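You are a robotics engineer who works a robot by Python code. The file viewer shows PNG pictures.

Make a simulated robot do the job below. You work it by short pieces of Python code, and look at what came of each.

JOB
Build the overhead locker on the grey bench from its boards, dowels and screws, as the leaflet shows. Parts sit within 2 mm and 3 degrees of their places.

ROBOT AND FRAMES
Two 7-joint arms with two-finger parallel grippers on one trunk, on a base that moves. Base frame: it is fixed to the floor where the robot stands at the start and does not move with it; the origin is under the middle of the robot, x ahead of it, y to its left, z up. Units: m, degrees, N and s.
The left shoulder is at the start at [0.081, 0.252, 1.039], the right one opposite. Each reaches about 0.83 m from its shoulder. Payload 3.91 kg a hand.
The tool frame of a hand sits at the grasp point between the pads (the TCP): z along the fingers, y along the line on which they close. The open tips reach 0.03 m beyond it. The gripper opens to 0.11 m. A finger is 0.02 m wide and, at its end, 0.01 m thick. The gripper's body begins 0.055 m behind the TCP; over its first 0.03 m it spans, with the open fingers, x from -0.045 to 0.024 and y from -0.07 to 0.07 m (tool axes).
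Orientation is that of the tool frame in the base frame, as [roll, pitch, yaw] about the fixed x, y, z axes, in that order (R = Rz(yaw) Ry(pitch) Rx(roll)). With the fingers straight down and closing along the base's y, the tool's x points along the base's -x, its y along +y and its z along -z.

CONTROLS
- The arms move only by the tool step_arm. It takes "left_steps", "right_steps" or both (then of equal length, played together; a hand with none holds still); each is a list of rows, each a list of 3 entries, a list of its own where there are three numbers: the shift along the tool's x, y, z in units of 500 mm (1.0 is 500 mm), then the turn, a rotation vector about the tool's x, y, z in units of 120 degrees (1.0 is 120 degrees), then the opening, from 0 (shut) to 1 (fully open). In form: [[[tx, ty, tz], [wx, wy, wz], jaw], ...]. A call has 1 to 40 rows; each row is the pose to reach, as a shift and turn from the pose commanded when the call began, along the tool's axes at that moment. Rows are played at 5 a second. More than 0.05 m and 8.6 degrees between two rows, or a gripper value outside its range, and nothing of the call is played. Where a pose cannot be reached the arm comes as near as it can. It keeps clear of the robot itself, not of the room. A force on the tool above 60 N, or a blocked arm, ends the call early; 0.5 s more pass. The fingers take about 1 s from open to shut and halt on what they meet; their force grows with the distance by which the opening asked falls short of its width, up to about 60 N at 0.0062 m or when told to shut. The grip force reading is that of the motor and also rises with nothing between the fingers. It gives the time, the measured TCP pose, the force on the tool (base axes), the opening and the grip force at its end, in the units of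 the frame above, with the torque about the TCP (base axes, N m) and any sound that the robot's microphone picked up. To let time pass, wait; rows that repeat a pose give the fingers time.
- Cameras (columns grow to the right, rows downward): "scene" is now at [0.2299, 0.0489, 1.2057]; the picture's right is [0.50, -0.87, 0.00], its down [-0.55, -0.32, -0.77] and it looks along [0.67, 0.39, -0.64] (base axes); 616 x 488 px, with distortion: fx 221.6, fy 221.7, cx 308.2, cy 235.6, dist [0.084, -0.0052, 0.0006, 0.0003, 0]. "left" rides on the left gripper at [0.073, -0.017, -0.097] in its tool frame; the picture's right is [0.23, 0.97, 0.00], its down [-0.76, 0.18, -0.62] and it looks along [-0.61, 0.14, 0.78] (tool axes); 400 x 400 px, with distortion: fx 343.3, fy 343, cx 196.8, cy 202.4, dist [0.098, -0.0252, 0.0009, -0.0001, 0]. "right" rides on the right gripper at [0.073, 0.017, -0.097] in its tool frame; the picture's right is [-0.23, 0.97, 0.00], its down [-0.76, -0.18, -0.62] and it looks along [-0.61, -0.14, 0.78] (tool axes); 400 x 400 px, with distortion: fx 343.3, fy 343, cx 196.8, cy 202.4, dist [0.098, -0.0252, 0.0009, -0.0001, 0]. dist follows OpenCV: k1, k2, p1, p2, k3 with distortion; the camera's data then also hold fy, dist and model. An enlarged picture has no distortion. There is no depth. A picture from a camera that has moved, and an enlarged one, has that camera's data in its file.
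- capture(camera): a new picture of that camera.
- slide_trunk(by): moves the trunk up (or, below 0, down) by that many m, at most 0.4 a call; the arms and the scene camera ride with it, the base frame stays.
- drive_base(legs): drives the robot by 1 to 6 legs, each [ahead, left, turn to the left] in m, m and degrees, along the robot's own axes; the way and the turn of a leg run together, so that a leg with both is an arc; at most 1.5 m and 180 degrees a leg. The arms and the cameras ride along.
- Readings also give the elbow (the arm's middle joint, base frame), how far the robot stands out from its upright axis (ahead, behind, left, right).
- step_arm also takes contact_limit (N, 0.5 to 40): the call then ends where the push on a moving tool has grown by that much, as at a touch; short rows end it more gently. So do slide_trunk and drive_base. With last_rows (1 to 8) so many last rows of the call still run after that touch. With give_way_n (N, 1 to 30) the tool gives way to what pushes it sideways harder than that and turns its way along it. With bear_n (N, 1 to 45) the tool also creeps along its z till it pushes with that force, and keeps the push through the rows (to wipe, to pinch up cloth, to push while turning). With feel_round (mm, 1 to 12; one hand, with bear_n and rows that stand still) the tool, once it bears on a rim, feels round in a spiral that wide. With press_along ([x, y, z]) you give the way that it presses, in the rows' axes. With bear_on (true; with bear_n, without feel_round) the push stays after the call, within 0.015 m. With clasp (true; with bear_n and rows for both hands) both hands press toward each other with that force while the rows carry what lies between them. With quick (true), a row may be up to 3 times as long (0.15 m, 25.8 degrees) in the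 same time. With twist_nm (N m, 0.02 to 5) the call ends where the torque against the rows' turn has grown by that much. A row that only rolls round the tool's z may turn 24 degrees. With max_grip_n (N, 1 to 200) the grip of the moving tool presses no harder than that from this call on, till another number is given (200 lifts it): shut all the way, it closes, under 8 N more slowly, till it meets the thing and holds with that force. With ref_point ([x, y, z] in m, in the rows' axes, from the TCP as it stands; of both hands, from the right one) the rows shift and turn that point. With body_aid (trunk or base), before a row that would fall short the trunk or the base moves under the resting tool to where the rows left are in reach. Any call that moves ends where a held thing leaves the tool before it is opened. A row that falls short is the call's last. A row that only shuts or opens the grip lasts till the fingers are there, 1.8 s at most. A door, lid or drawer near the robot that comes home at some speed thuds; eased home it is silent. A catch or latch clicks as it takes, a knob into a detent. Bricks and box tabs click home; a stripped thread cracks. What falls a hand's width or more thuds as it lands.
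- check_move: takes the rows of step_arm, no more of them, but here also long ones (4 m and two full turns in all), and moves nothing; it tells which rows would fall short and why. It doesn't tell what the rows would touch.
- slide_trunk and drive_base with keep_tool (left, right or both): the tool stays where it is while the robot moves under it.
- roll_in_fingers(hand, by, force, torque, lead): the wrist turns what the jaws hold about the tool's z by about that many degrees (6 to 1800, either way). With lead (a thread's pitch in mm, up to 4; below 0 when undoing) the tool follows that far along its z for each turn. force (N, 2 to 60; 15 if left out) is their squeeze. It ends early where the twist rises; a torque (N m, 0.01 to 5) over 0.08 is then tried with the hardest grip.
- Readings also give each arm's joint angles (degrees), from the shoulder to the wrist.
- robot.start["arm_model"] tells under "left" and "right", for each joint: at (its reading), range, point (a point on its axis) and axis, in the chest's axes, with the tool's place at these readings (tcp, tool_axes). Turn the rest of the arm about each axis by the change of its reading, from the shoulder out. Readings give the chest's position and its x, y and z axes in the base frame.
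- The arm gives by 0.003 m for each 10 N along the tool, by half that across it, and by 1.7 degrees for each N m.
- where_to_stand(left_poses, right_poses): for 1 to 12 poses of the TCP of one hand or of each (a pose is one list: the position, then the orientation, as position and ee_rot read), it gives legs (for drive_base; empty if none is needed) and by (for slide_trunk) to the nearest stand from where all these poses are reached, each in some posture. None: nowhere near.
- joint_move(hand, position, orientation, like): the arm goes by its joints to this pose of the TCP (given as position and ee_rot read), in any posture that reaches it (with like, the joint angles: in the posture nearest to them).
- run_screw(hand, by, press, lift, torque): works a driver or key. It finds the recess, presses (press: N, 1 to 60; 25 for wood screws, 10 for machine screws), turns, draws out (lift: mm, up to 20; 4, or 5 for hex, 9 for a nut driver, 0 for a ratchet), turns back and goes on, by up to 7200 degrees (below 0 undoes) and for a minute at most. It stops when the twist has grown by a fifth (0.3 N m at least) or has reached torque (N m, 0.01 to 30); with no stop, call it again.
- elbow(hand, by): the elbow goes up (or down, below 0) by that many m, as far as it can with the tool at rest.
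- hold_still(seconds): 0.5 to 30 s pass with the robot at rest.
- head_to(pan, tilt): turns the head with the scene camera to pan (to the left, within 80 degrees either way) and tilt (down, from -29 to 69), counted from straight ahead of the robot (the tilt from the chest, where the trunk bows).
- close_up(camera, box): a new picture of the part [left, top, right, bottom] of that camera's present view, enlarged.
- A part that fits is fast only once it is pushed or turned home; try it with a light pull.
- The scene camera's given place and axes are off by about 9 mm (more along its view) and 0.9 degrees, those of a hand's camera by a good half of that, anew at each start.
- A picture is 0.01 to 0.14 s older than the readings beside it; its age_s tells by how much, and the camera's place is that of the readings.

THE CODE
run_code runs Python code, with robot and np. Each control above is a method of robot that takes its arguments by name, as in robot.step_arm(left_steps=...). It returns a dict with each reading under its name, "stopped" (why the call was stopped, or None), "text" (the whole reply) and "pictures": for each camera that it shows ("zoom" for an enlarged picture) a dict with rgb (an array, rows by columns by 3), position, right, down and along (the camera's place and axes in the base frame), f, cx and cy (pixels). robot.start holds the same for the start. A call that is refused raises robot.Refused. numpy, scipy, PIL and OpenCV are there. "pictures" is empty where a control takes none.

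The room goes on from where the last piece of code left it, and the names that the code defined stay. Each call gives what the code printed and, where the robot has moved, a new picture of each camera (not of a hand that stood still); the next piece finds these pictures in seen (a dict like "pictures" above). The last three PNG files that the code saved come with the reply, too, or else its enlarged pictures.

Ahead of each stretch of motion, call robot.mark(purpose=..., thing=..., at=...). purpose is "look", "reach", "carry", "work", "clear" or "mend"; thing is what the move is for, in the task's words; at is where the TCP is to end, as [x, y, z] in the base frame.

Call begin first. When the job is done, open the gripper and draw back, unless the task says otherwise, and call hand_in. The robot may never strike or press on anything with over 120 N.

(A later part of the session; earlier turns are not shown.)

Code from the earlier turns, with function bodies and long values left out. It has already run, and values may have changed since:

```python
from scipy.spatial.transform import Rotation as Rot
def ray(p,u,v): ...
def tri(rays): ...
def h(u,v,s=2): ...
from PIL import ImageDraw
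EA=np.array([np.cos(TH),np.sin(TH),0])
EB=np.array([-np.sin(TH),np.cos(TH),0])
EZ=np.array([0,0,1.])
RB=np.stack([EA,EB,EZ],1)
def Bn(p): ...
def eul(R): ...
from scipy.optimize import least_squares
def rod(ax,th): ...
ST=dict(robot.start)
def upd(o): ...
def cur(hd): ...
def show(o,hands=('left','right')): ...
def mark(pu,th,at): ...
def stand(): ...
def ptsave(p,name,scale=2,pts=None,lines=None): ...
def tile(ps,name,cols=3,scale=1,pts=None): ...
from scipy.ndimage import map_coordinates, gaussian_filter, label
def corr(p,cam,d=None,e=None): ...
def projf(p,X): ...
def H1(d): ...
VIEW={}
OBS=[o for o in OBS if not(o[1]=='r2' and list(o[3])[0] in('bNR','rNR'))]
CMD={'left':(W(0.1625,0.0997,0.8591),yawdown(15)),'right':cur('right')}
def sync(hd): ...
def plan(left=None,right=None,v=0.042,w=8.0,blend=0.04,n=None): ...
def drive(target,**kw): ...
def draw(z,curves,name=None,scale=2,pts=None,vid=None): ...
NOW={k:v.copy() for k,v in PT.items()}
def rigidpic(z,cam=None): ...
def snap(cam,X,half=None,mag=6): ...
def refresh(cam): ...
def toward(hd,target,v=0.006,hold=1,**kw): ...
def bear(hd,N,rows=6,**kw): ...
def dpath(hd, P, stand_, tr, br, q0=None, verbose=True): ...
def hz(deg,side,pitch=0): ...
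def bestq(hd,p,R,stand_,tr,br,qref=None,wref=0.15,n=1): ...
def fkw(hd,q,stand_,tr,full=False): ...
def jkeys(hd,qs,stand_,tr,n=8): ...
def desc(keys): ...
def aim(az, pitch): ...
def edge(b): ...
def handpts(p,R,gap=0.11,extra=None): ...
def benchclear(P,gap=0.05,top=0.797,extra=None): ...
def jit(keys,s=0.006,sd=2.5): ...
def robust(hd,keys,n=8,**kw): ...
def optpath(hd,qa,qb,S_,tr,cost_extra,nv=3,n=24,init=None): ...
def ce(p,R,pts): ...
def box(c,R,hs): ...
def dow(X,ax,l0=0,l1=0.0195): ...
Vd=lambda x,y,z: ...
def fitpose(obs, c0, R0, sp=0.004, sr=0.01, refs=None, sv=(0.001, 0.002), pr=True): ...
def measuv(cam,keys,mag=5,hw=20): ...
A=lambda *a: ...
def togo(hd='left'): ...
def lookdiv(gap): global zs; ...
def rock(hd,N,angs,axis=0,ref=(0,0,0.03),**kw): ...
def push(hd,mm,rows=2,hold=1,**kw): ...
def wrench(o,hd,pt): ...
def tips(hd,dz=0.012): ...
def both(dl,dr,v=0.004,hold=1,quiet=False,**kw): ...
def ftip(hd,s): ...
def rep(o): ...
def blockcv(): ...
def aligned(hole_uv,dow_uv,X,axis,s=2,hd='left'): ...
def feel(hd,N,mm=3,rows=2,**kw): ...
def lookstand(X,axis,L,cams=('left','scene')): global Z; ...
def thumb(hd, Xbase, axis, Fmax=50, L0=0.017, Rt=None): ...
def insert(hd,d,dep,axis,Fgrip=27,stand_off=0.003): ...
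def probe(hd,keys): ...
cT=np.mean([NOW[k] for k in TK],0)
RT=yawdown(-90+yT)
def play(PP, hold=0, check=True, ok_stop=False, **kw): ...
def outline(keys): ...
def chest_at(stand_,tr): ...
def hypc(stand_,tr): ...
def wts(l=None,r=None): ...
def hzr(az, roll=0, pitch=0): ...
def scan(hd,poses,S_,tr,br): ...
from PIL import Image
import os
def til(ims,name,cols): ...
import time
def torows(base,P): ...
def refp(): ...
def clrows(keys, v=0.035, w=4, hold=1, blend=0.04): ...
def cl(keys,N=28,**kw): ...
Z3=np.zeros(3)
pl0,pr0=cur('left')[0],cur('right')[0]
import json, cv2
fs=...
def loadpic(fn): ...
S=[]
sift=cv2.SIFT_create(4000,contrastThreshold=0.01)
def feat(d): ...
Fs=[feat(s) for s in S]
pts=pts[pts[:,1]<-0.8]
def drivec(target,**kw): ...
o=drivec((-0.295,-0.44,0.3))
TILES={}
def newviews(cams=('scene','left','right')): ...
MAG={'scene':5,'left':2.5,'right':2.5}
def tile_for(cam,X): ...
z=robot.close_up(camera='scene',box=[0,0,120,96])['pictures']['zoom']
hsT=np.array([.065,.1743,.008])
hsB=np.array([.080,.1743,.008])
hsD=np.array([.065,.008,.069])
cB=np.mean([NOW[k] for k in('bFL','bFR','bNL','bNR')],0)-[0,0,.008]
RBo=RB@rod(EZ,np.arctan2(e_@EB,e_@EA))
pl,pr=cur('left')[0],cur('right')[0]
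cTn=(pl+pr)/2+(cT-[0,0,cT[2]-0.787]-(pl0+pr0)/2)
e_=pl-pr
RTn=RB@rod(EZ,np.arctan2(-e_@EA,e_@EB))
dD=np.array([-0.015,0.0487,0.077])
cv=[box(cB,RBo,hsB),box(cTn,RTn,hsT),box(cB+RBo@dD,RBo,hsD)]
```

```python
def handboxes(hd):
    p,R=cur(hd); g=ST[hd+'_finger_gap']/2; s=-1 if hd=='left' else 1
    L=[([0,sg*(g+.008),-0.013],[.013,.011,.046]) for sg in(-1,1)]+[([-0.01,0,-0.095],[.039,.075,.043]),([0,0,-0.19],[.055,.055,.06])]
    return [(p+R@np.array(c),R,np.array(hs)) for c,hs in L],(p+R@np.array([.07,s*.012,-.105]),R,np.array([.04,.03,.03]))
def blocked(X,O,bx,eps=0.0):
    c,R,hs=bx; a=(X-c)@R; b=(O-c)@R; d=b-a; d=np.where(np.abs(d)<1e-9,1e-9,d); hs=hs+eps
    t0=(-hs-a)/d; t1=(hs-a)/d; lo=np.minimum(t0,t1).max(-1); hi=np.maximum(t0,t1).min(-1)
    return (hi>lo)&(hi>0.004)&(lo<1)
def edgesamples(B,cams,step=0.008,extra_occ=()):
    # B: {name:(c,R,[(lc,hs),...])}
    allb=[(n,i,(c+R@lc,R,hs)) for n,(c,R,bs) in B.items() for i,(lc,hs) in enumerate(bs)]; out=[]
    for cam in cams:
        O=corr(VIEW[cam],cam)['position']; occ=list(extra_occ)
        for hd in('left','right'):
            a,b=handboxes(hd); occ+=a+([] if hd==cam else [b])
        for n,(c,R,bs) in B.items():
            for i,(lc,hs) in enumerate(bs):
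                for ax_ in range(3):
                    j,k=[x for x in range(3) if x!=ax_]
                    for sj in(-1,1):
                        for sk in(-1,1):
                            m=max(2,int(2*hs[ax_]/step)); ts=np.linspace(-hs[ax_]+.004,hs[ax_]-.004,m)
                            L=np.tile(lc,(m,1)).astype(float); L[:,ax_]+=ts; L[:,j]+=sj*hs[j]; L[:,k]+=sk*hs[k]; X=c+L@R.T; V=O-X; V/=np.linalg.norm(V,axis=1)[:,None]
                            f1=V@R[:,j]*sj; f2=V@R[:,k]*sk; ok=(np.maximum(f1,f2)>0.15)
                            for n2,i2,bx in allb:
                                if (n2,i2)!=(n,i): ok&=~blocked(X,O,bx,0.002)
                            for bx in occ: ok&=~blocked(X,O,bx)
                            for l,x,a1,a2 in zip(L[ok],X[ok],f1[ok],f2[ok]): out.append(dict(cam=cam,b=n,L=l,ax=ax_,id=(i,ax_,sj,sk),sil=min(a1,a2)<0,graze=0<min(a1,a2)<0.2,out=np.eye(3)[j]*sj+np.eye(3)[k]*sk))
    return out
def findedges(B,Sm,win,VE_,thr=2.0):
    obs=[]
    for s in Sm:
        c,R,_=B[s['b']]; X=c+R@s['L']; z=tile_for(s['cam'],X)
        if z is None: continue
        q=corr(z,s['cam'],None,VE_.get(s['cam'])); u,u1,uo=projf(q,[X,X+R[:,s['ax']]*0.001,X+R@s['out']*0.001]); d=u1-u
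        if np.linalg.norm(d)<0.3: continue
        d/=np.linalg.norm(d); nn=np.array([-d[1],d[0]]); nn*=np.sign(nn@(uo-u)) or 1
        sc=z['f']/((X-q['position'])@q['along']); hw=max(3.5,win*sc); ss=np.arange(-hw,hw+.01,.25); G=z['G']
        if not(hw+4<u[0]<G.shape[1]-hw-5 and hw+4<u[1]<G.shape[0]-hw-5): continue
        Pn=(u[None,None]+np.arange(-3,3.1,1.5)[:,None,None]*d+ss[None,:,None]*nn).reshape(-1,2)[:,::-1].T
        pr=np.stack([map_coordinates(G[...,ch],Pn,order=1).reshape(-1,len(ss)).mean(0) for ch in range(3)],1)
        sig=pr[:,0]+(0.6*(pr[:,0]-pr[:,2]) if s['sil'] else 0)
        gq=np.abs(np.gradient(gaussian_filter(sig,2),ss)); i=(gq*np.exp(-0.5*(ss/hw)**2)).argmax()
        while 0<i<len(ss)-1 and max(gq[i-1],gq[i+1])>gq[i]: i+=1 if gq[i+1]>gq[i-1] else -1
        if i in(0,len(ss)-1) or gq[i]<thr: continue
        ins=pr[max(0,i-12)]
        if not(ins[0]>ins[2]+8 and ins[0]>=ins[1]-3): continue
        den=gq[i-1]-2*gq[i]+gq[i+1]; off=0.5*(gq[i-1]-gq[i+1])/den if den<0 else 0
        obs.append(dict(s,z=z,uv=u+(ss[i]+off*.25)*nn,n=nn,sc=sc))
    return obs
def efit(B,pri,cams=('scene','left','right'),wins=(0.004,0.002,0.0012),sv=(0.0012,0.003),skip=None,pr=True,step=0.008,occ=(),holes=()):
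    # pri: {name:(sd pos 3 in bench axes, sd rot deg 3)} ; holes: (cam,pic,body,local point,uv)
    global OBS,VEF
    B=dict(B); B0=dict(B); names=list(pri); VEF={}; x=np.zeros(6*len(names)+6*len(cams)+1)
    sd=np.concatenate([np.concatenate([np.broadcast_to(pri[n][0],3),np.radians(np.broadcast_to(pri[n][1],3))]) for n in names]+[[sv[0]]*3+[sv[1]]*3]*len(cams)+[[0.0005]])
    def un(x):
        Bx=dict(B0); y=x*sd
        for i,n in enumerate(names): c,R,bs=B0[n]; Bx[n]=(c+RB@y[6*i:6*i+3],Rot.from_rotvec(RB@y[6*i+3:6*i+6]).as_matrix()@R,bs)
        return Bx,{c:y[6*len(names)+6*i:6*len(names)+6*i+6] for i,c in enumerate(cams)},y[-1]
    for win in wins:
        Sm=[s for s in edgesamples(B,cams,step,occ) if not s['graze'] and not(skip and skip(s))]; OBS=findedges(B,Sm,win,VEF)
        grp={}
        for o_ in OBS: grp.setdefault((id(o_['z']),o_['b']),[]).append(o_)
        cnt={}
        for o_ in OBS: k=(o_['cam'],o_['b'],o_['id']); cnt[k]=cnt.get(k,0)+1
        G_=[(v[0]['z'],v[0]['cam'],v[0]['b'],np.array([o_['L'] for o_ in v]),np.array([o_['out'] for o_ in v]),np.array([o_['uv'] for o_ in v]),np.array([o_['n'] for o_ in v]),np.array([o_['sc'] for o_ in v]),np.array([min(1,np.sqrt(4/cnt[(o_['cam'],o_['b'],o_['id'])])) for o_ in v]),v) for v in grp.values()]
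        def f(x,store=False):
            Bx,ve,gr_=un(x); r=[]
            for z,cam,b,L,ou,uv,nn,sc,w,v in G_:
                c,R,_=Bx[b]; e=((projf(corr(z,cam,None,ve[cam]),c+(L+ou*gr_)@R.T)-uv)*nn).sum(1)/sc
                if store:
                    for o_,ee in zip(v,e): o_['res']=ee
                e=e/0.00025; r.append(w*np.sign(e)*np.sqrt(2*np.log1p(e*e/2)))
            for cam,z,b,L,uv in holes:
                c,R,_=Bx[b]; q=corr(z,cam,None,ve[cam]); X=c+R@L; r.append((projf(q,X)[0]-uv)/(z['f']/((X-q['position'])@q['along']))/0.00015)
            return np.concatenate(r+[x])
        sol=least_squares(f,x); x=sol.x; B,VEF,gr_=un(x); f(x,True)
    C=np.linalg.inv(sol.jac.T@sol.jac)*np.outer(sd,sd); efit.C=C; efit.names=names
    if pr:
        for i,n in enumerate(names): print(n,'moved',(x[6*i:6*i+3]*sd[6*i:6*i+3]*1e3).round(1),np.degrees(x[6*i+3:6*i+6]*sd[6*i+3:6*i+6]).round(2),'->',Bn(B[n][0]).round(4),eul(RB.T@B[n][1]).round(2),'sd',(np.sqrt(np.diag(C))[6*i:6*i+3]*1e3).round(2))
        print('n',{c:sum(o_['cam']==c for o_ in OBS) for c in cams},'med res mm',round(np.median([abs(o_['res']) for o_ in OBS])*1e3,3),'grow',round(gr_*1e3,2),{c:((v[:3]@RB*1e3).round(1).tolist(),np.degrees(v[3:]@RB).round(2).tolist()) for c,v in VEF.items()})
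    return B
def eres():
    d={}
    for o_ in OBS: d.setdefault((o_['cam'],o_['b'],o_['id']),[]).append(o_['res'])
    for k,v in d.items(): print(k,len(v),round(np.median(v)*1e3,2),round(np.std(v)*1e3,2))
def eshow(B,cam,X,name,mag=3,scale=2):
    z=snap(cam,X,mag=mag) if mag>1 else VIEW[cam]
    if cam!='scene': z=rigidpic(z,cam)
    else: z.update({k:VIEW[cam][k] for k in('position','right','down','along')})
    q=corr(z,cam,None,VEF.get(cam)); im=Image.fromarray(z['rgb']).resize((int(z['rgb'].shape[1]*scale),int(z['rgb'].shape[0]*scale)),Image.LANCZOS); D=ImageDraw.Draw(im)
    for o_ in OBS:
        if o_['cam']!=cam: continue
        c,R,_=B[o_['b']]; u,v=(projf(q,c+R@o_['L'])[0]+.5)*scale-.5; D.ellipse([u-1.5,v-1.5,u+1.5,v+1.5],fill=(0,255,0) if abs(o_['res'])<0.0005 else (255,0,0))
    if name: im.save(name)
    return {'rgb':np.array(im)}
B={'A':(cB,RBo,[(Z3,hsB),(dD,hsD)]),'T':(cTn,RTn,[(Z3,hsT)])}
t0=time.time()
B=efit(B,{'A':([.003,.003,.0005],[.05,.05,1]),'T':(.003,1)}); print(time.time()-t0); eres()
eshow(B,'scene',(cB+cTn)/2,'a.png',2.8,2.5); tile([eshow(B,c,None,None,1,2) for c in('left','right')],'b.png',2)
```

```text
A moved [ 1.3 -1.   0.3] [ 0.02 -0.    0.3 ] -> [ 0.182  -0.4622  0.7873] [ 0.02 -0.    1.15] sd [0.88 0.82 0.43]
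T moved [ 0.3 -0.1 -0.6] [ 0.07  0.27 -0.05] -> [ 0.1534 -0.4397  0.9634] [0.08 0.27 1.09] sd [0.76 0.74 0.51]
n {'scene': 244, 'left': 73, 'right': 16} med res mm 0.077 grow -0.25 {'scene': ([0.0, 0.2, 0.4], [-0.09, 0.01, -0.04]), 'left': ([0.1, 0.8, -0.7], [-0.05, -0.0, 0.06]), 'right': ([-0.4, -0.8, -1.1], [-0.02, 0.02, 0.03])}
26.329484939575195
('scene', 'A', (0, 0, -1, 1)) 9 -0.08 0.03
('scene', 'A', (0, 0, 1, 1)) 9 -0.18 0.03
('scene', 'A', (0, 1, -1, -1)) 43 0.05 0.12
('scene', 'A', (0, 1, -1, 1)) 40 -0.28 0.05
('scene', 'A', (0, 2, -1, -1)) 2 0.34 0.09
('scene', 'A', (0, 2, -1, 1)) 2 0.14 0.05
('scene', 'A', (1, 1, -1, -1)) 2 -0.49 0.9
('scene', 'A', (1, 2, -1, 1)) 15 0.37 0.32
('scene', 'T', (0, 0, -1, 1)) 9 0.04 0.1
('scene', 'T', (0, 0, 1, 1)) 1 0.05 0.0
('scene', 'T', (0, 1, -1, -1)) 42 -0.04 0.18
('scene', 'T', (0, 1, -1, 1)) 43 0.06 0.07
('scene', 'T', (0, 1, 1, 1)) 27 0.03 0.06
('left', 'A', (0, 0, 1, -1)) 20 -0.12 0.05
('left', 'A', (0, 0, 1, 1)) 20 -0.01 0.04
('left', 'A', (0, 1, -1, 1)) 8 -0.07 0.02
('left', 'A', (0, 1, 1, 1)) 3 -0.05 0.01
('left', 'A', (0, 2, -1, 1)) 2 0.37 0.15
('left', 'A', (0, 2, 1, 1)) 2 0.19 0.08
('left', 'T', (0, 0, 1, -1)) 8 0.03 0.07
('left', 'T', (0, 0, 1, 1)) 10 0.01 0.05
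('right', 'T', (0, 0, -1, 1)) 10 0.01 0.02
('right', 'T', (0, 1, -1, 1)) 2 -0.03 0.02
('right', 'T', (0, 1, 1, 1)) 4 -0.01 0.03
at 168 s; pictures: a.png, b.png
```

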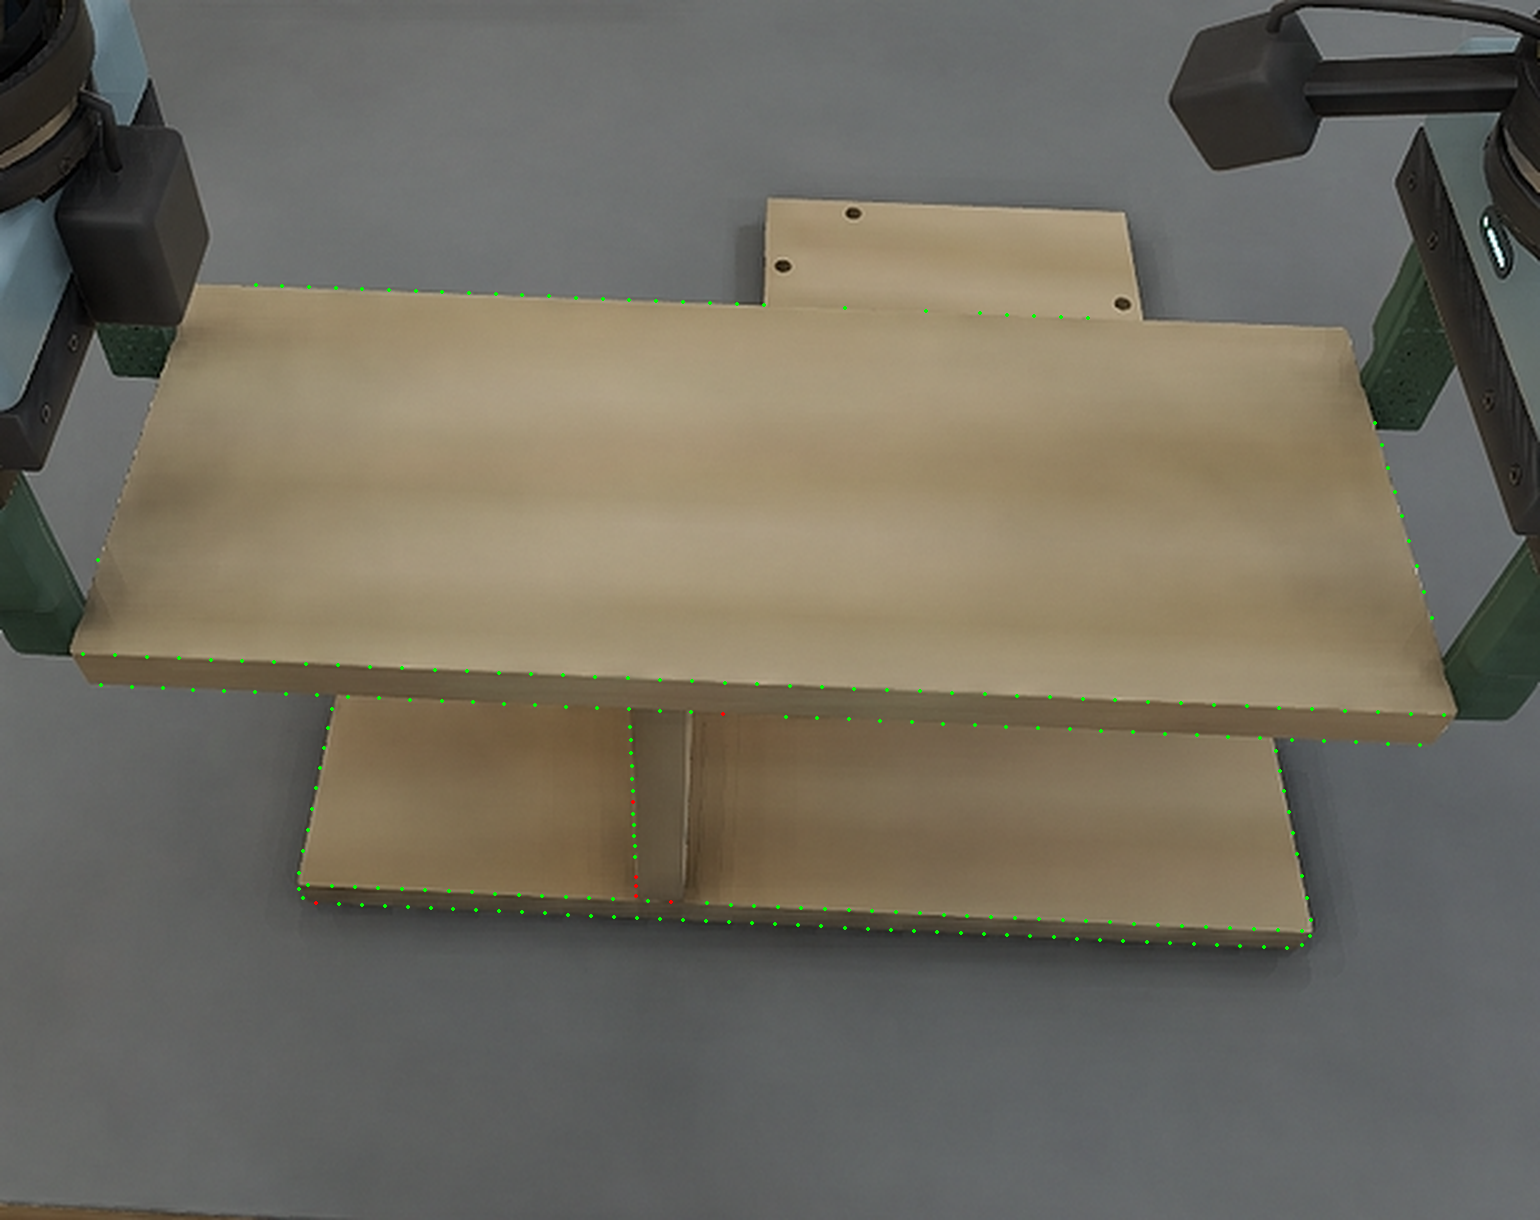

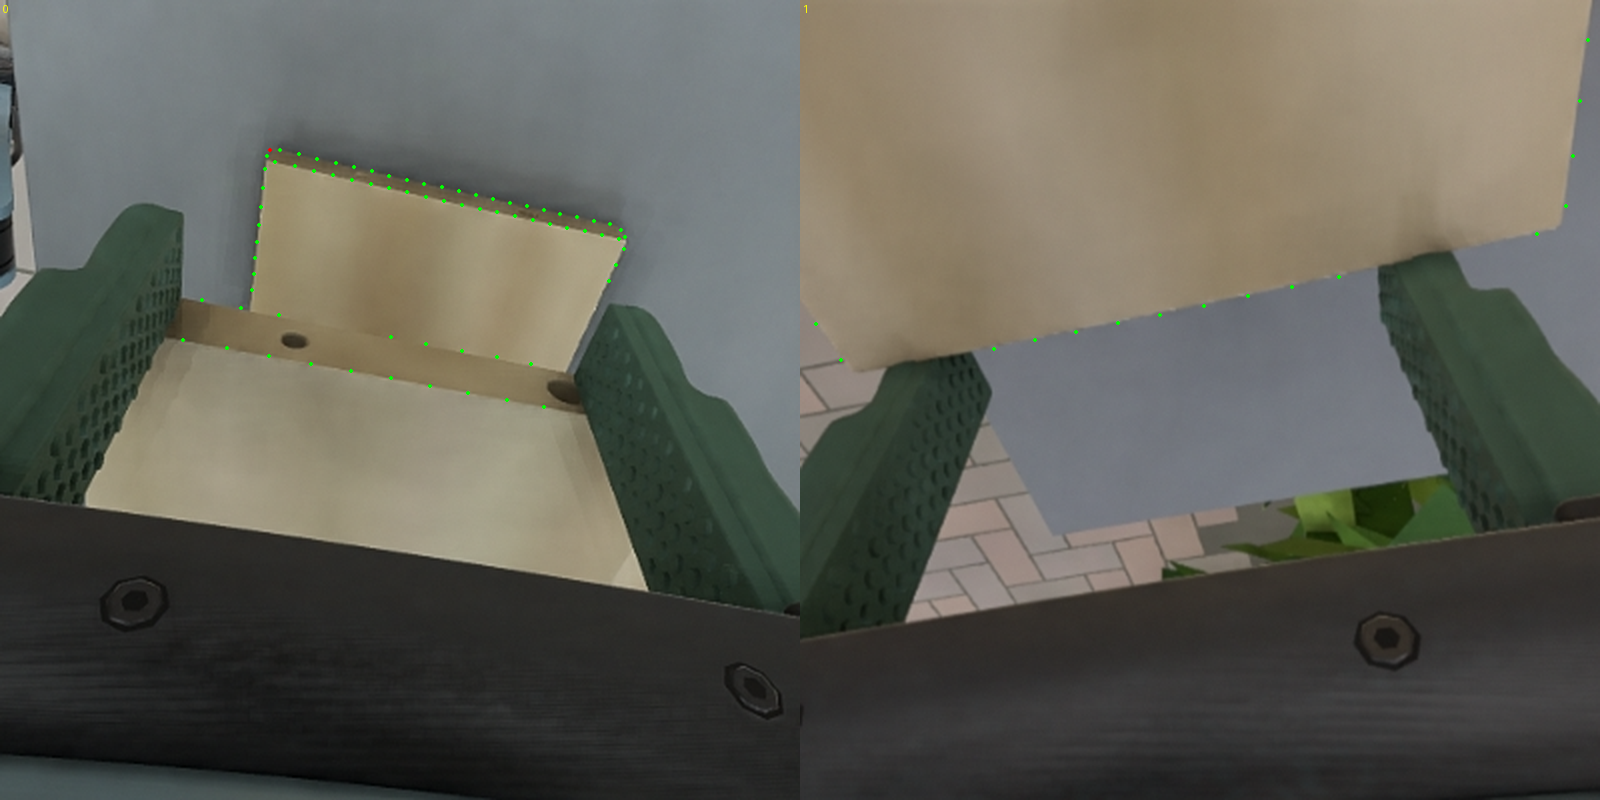

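```python
def togoT():
    cA,RA_,_=B['A']; c,R,_=B['T']; tg=cA+RA_@[-0.015,0,0.154]; d=tg-c; rv=np.degrees(Rot.from_matrix(RA_@R.T).as_rotvec()); print('to go',(d@RB*1e3).round(2),(rv@RB).round(2)); return d,rv
d,rv=togoT()
mid0=(cur('left')[0]+cur('right')[0])/2
mark('carry','top board',cur('right')[0]+d)
o=cl([(d+[0,0,0.0135],rv)],v=0.008,hold=2)
mid1=(cur('left')[0]+cur('right')[0])/2; print(((mid1-mid0)@RB*1e3).round(1))
B['T']=(B['T'][0]+mid1-mid0,)+B['T'][1:]
newviews(); B=efit(B,{'A':([.002,.002,.0005],[.05,.05,.3]),'T':(.002,.6)}); d,rv=togoT()
eshow(B,'scene',(B['A'][0]+B['T'][0])/2,'a.png',2.8,2.5); tile([eshow(B,c,None,None,1,2) for c in('left','right')],'b.png',2)
```

```text
to go [ 13.6  -22.86 -22.08] [-0.05 -0.28  0.05]
t 169.4 stopped: None
left B [ 0.1571 -0.2778  0.9799] rpyB [-179.9   -1.5   91. ] F [-1.  27.7 -2.9] T [ 0.55  0.   -0.41] gap 0.0847 gf 0.0 q [110.1, 38.7, -77.7, 112.9, 88.4, -101.1, -15.7] elb [ 0.047 -0.004  1.118]
right B [ 0.1643 -0.645   0.9785] rpyB [-179.9    1.4   91. ] F [  1.  -28.3  -3.6] T [-0.49  0.06  0.27] gap 0.0844 gf 0.0 q [111.9, 46.0, -80.1, 113.6, -90.6, 98.7, -23.5] elb [ 0.02 -0.91  1.13]
left joints allow a turn about the tool's z of: [150.0, -180.0]|right joints allow a turn about the tool's z of: [190.0, -140.0]|stops so far: 1, the hardest at 118 N
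[ 12.5 -21.3  -8.6]
A moved [-0.1  0.8  0.1] [0.02 0.02 0.03] -> [ 0.1819 -0.4614  0.7874] [0.03 0.02 1.18] sd [0.79 0.74 0.42]
T moved [ 0.5 -0.4  0.3] [-0.01 -0.2  -0.01] -> [ 0.1664 -0.4614  0.955 ] [0.06 0.07 1.08] sd [0.7  0.68 0.5 ]
n {'scene': 246, 'left': 83, 'right': 17} med res mm 0.066 grow -0.22 {'scene': ([-1.0, 0.6, 0.1], [-0.07, -0.08, 0.01]), 'left': ([0.6, -0.4, -0.4], [-0.06, -0.07, 0.06]), 'right': ([0.2, -0.3, -0.7], [-0.01, -0.02, 0.01])}
to go [  0.57  -0.45 -13.58] [-0.03 -0.05  0.09]
at 169 s; pictures: scene, right, left, a.png, b.png
```

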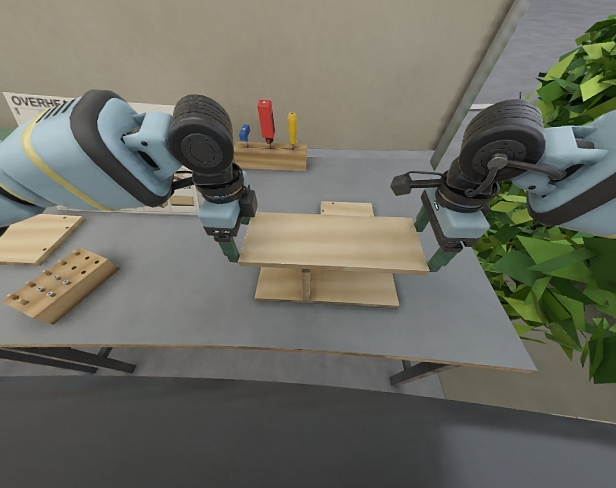

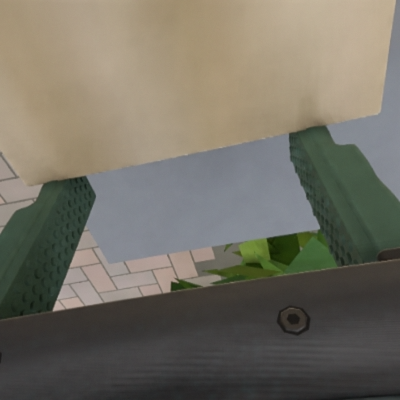

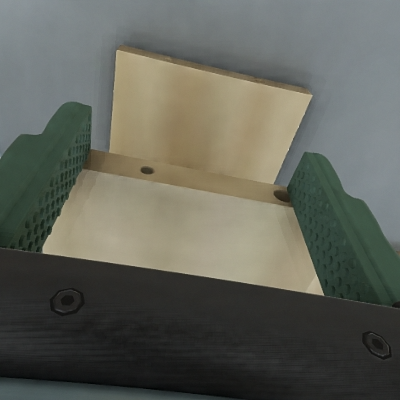

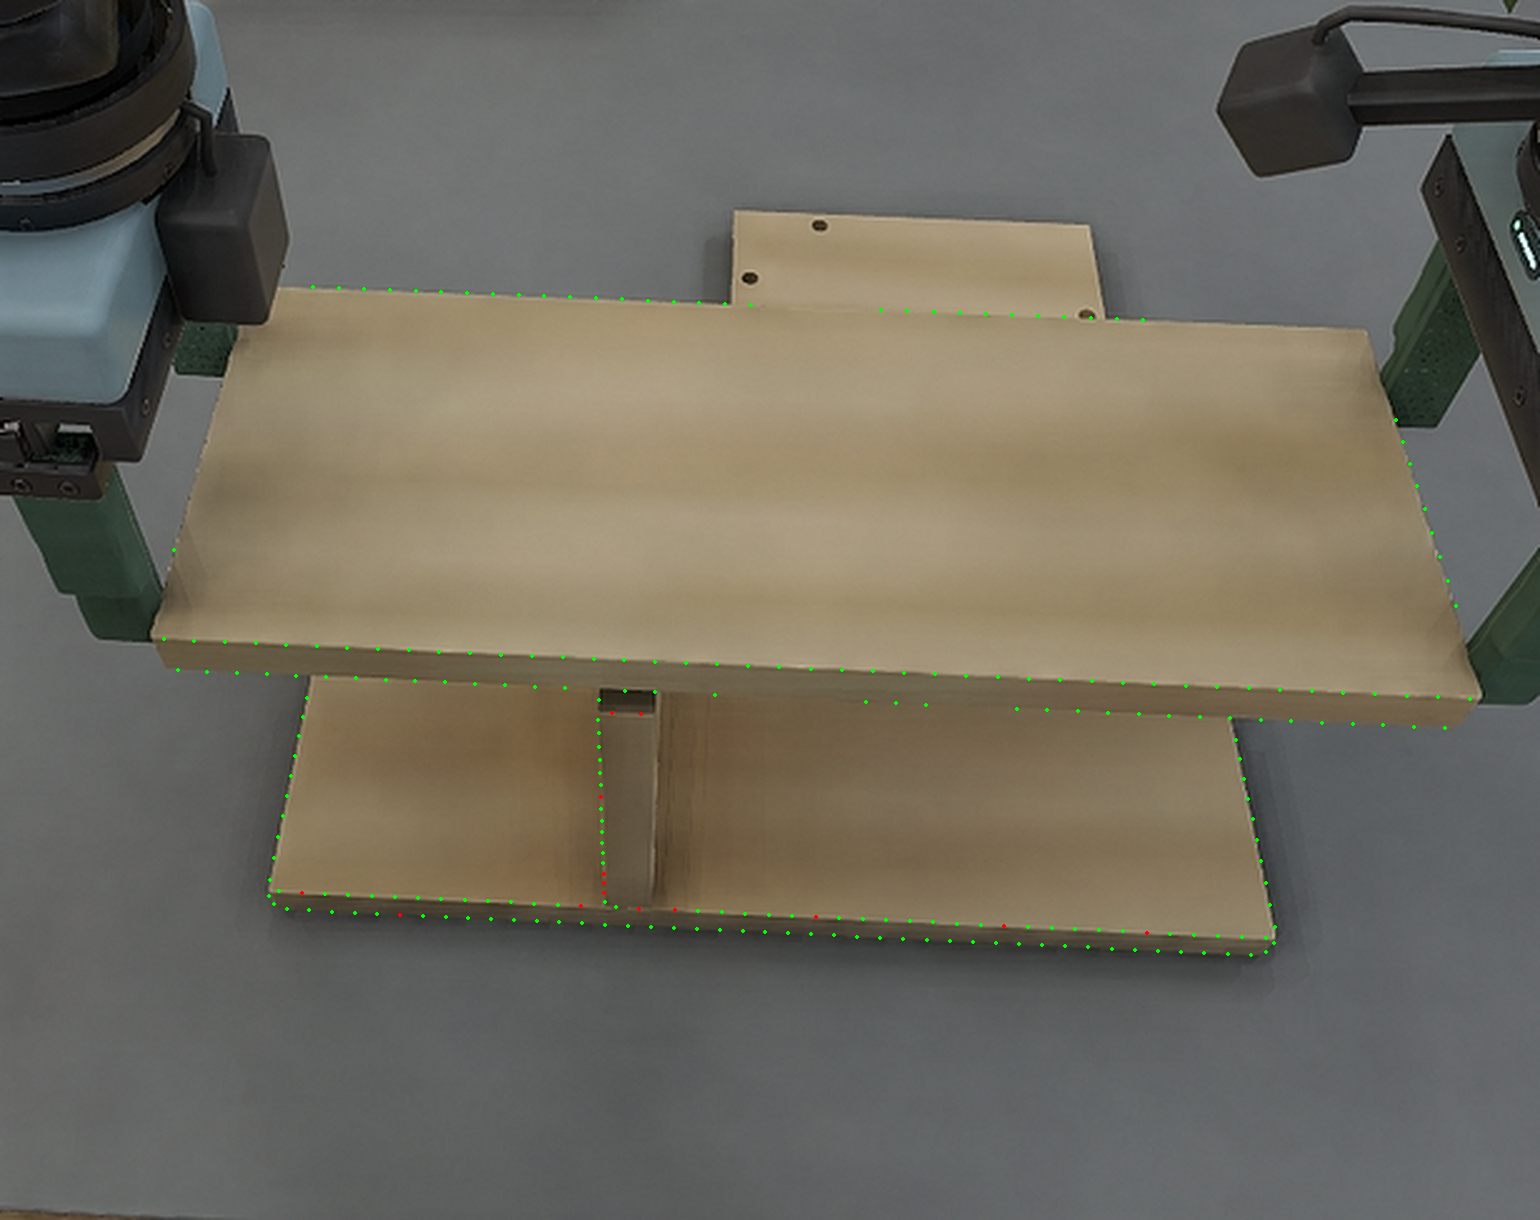

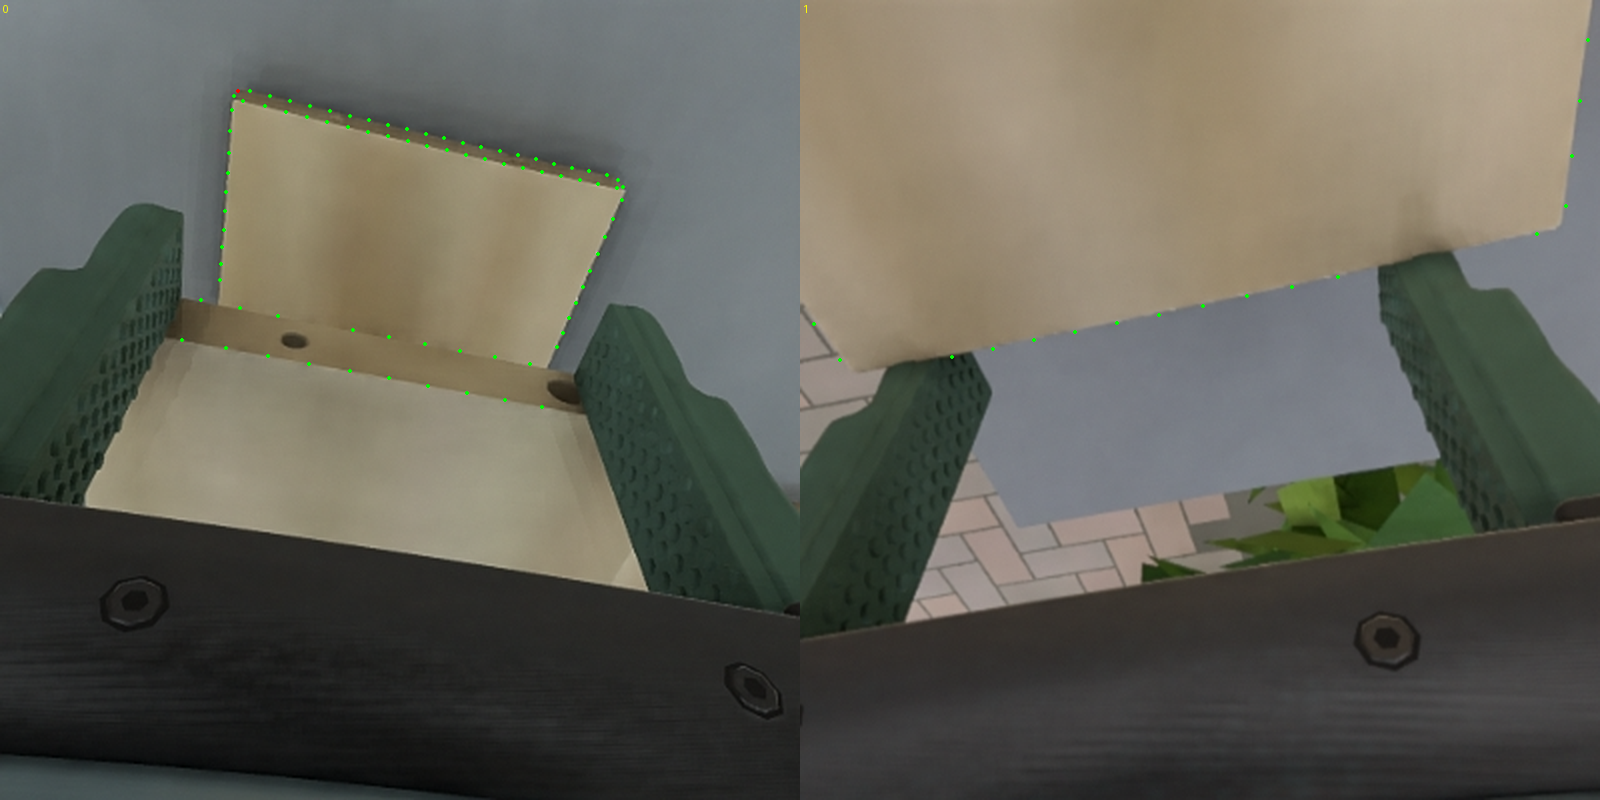

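```python
mid0=(cur('left')[0]+cur('right')[0])/2
mark('work','top board',cur('right')[0]+[0,0,-0.01])
o=cl([(np.array([d[0],d[1],-0.0105]),Z3)],v=0.003,hold=2)
mid1=(cur('left')[0]+cur('right')[0])/2; print(((mid1-mid0)@RB*1e3).round(1))
B['T']=(B['T'][0]+mid1-mid0,)+B['T'][1:]
newviews(); B=efit(B,{'A':([.002,.002,.0005],[.05,.05,.3]),'T':(.002,.6)}); d,rv=togoT()
eshow(B,'scene',B['A'][0]+B['A'][1]@[-0.08,0.0487,0.14],'a.png',6,1.5)
```

```text
t 171.2 stopped: None
left B [ 0.1568 -0.2785  0.9716] rpyB [179.8  -1.4  91.1] F [-0.6 28.3  3.5] T [ 0.53 -0.03 -0.36] gap 0.0847 gf 0.1 q [109.2, 38.8, -78.0, 113.0, 87.3, -100.4, -15.7] elb [ 0.042 -0.002  1.114]
right B [ 0.1637 -0.6455  0.9703] rpyB [180.    1.4  91. ] F [  0.9 -27.    0.6] T [-0.42  0.02  0.33] gap 0.0844 gf 0.2 q [110.9, 46.2, -80.5, 113.7, -91.7, 97.9, -23.8] elb [ 0.016 -0.91   1.123]
left joints allow a turn about the tool's z of: [150.0, -190.0]|right joints allow a turn about the tool's z of: [190.0, -140.0]|stops so far: 1, the hardest at 118 N
[-0.4 -0.6 -8.3]
A moved [-0.4 -0.5  0. ] [ 0.03 -0.01 -0.07] -> [ 0.1815 -0.462   0.7875] [0.06 0.01 1.1 ] sd [0.82 0.75 0.42]
T moved [-0.1  0.4  0.8] [0.15 0.07 0.  ] -> [ 0.1659 -0.4616  0.9476] [0.21 0.14 1.09] sd [0.77 0.76 0.78]
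n {'scene': 238, 'left': 78, 'right': 17} med res mm 0.078 grow -0.31 {'scene': ([-0.1, 0.6, 0.3], [-0.11, 0.02, -0.03]), 'left': ([0.1, -0.6, -0.4], [-0.13, 0.01, 0.08]), 'right': ([0.1, 0.0, -0.5], [0.0, 0.0, 0.04])}
to go [ 0.64 -0.88 -6.09] [-0.15 -0.13  0.02]
at 171 s; pictures: scene, right, left, a.png
```

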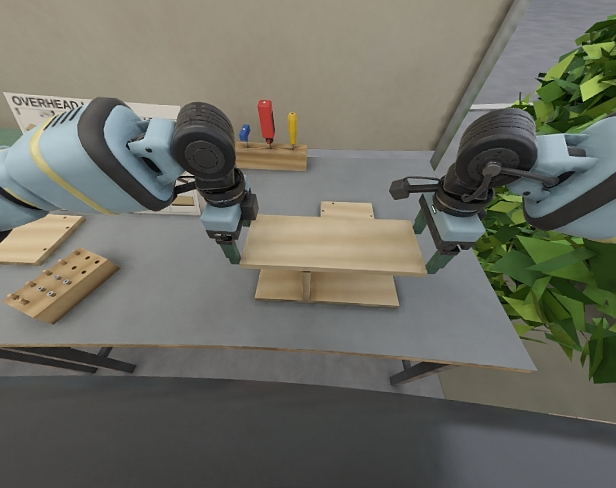

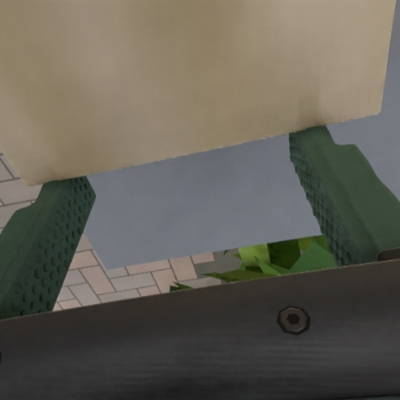

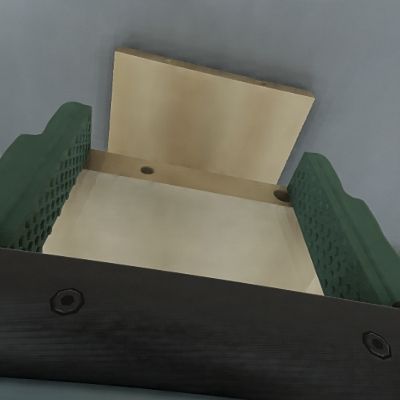

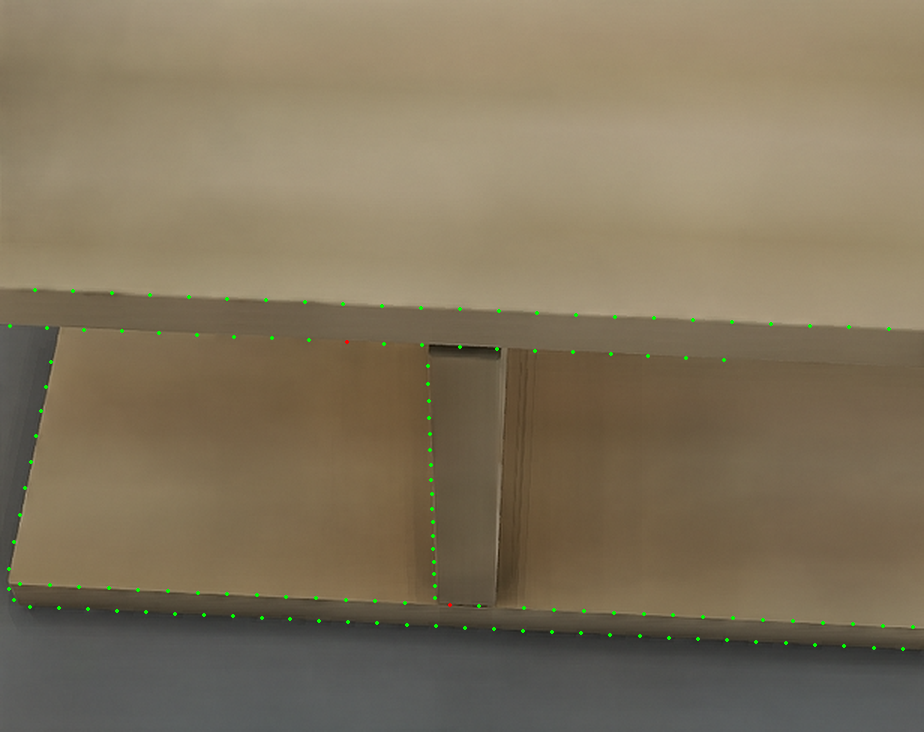

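```python
mid0=(cur('left')[0]+cur('right')[0])/2
o=cl([(np.array([0,0,-0.0062]),Z3)],N=40,v=0.003,hold=2)
mid1=(cur('left')[0]+cur('right')[0])/2; print(((mid1-mid0)@RB*1e3).round(1))
B['T']=(B['T'][0]+mid1-mid0,)+B['T'][1:]
newviews(); B=efit(B,{'A':([.002,.002,.0005],[.05,.05,.3]),'T':(.002,.6)}); d,rv=togoT()
eshow(B,'scene',B['A'][0]+B['A'][1]@[-0.08,0.0487,0.14],'a.png',6,1.5)
```

```text
t 172.8 stopped: None
left B [ 0.1574 -0.2797  0.9686] rpyB [180.  -2.  91.] F [-2.6 39.6 13.2] T [ 0.61  0.08 -0.5 ] gap 0.0848 gf 0.3 q [108.9, 38.5, -78.3, 112.7, 86.9, -100.6, -15.7] elb [ 0.042 -0.004  1.111]
right B [ 0.1651 -0.6455  0.9659] rpyB [179.8   1.9  91. ] F [  2.2 -38.8   8. ] T [-0.62  0.02  0.4 ] gap 0.0844 gf 0.2 q [110.6, 45.9, -80.8, 113.6, -92.4, 97.9, -23.7] elb [ 0.019 -0.909  1.122]
left joints allow a turn about the tool's z of: [150.0, -190.0]|right joints allow a turn about the tool's z of: [190.0, -150.0]|stops so far: 1, the hardest at 118 N
[ 0.9 -0.6 -3.7]
A moved [ 0.3  0.3 -0. ] [ 0.   -0.01 -0.05] -> [ 0.1818 -0.4617  0.7874] [0.06 0.   1.05] sd [0.82 0.75 0.42]
T moved [-0.2  0.1 -0.1] [ 0.22 -0.18 -0.01] -> [ 0.1666 -0.4621  0.9438] [ 0.42 -0.05  1.07] sd [0.77 0.76 0.79]
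n {'scene': 239, 'left': 76, 'right': 16} med res mm 0.078 grow -0.27 {'scene': ([0.2, 0.0, 0.4], [-0.02, 0.02, -0.05]), 'left': ([0.3, 0.1, 0.1], [-0.07, -0.03, 0.1]), 'right': ([-0.5, -0.3, -0.3], [-0.01, 0.04, 0.02])}
to go [ 0.21 -0.09 -2.34] [-0.36  0.05 -0.02]
at 173 s; pictures: scene, right, a.png
```

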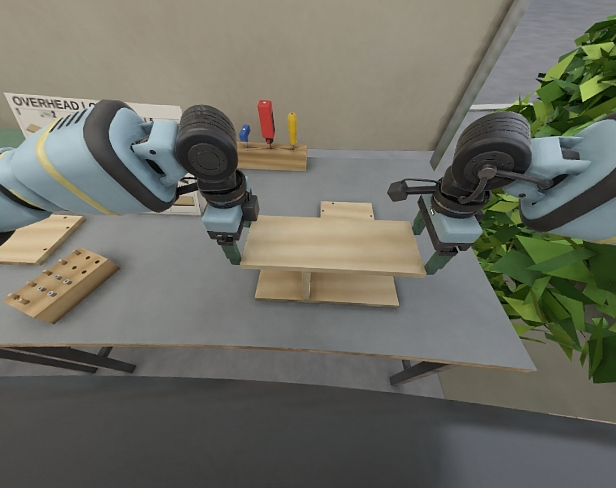

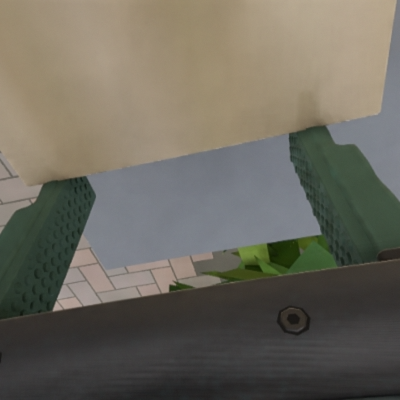

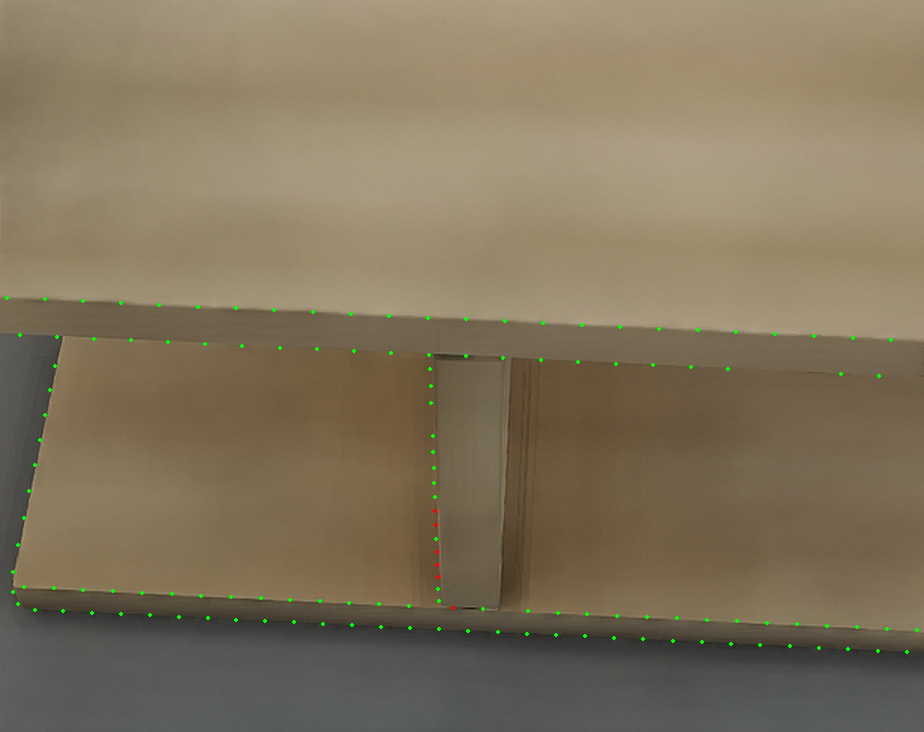

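```python
mark('clear','top board',cur('right')[0]-EB*0.012)
Rc=CMD['right'][1]; sb=B['T'][1][:,1]
def rw(hd,ds): return [[[float(x) for x in Rc.T@d/0.5],[0,0,0],0.77] for d in ds]
o=upd(robot.step_arm(left_steps=rw('left',[sb*s+[0,0,z] for s,z in((.005,.003),(.013,.005),(.024,.007))]),right_steps=rw('right',[-sb*s+[0,0,z] for s,z in((.005,.002),(.013,.004),(.024,.006))]))); show(o)
assert not o['stopped'] and np.linalg.norm(o['left_contact_force'])<4
for hd in CMD: sync(hd)
cA,RA_,_=B['A']; Xp=cA+RA_@[-0.015,0.0487,0.162]
pl=CMD['left'][0]
kl=[(pl+[0,0,0.04],RT,0.7,0.025),(Xp+[0,0,0.062],RT,0.55,0.025),(Xp+[0,0,0.036],RT,0.55)]
mark('reach','top board',Xp+[0,0,0.03])
o=play(plan(left=kl),hold=1)
```

```text
t 173.8 stopped: None
left B [ 0.157  -0.2685  0.9717] rpyB [179.9   0.2  91.2] F [-0.5  0.2 -0.1] T [ 0.04  0.03 -0.01] gap 0.0847 gf 0.0 q [108.5, 41.3, -77.0, 113.9, 87.7, -99.3, -17.1] elb [0.032 0.011 1.115]
right B [ 0.1636 -0.6567  0.9699] rpyB [179.6  -0.1  91. ] F [ 0.3 -0.1 -0.2] T [ 0.03 -0.02 -0.03] gap 0.0844 gf 0.1 q [110.4, 48.6, -79.6, 114.3, -91.4, 96.8, -25.7] elb [ 0.009 -0.923  1.124]
left joints allow a turn about the tool's z of: [150.0, -190.0]|right joints allow a turn about the tool's z of: [190.0, -140.0]|stops so far: 1, the hardest at 118 N
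t 176.0 stopped: None
left B [ 0.165  -0.413   0.9863] rpyB [180.   -0.1  91.1] F [-0.3  0.2  0.2] T [-0.03 -0.   -0.01] gap 0.0603 gf 0.1 q [112.6, 17.3, -80.6, 99.5, 88.1, -98.9, -7.1] elb [ 0.092 -0.117  1.129]
left joints allow a turn about the tool's z of: [160.0, -180.0]|stops so far: 1, the hardest at 118 N
 err mm [-0.9  0.5  0.8] deg [0.1  0.   0.03]
at 176 s; pictures: scene, right, left
```

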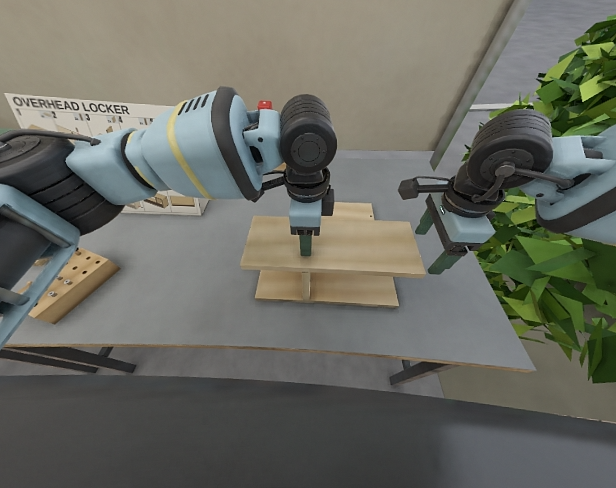

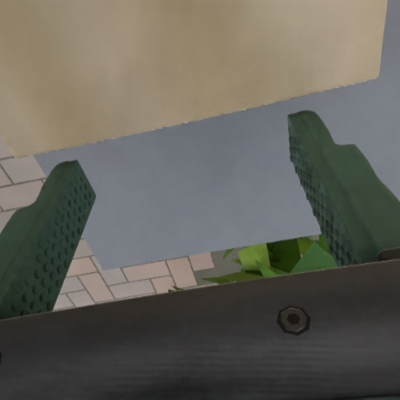

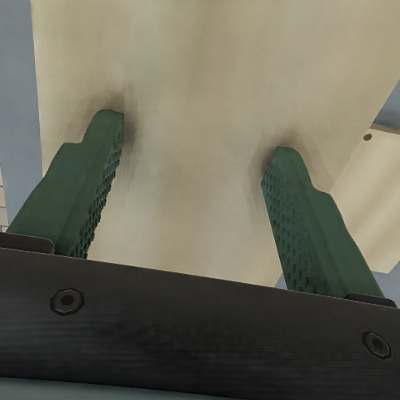

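```python
def pressz(hd,F=50,first=0.02,axis=np.array([0,0,-1.]),k=2200,nmax=3):
    d=first
    for i in range(nmax):
        P=plan(**{hd:[(CMD[hd][0]+axis*d,None)]},v=0.006)[hd]; o=upd(robot.step_arm(**{hd+'_steps':torows(CMD[hd],P+[P[-1]])})); CMD[hd]=P[-1][:2]
        f=-np.array(o[hd+'_contact_force'])@axis; print('  TCP',Bn(o[hd+'_position']).round(4),'F',(np.array(o[hd+'_contact_force'])@RB).round(1),'T',(np.array(o[hd+'_torque'])@RB).round(2),o['stopped'],[l for l in o['text'].split('\n') if 'sound' in l or 'heard' in l])
        if o['stopped']: sync(hd); raise RuntimeError(o['stopped'])
        if f>F-3: break
        d=min(0.016,(F-f)/k)
    return o
mark('work','top board',Xp+[0,0,0.03])
o=pressz('left',50,0.022)
newviews(); B=efit(B,{'A':([.002,.002,.0005],[.05,.05,.3]),'T':(.002,.6)},cams=('scene','right')); d,rv=togoT()
z=snap('scene',B['A'][0]+B['A'][1]@[-0.08,0.0487,0.14],mag=6); ptsave(z,'a.png',2)
```

```text
TCP [ 0.1639 -0.4124  0.9801] F [-1.6  4.9 37. ] T [0.22 0.32 0.02] None []
  TCP [ 0.164  -0.4125  0.9801] F [-2.3  7.3 46.9] T [0.3  0.47 0.02] None []
  TCP [ 0.164  -0.4123  0.9801] F [-2.4  5.2 48.9] T [0.27 0.52 0.03] None []
A moved [ 0.  -0.2  0.1] [ 0.01 -0.01  0.04] -> [ 0.1818 -0.4619  0.7875] [ 0.07 -0.    1.09] sd [0.94 0.86 0.44]
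T moved [ 0.4 -0.1 -2.3] [-0.32 -0.06 -0.03] -> [ 0.1669 -0.4621  0.9415] [ 0.11 -0.11  1.04] sd [0.81 0.8  0.55]
n {'scene': 243, 'right': 21} med res mm 0.112 grow -0.3 {'scene': ([0.1, 0.2, 0.4], [-0.05, 0.01, -0.02]), 'right': ([-0.2, -0.1, -0.0], [-0.01, 0.03, 0.04])}
to go [-0.17 -0.23 -0.02] [-0.03  0.11  0.05]
at 179 s; pictures: scene, left, a.png
```

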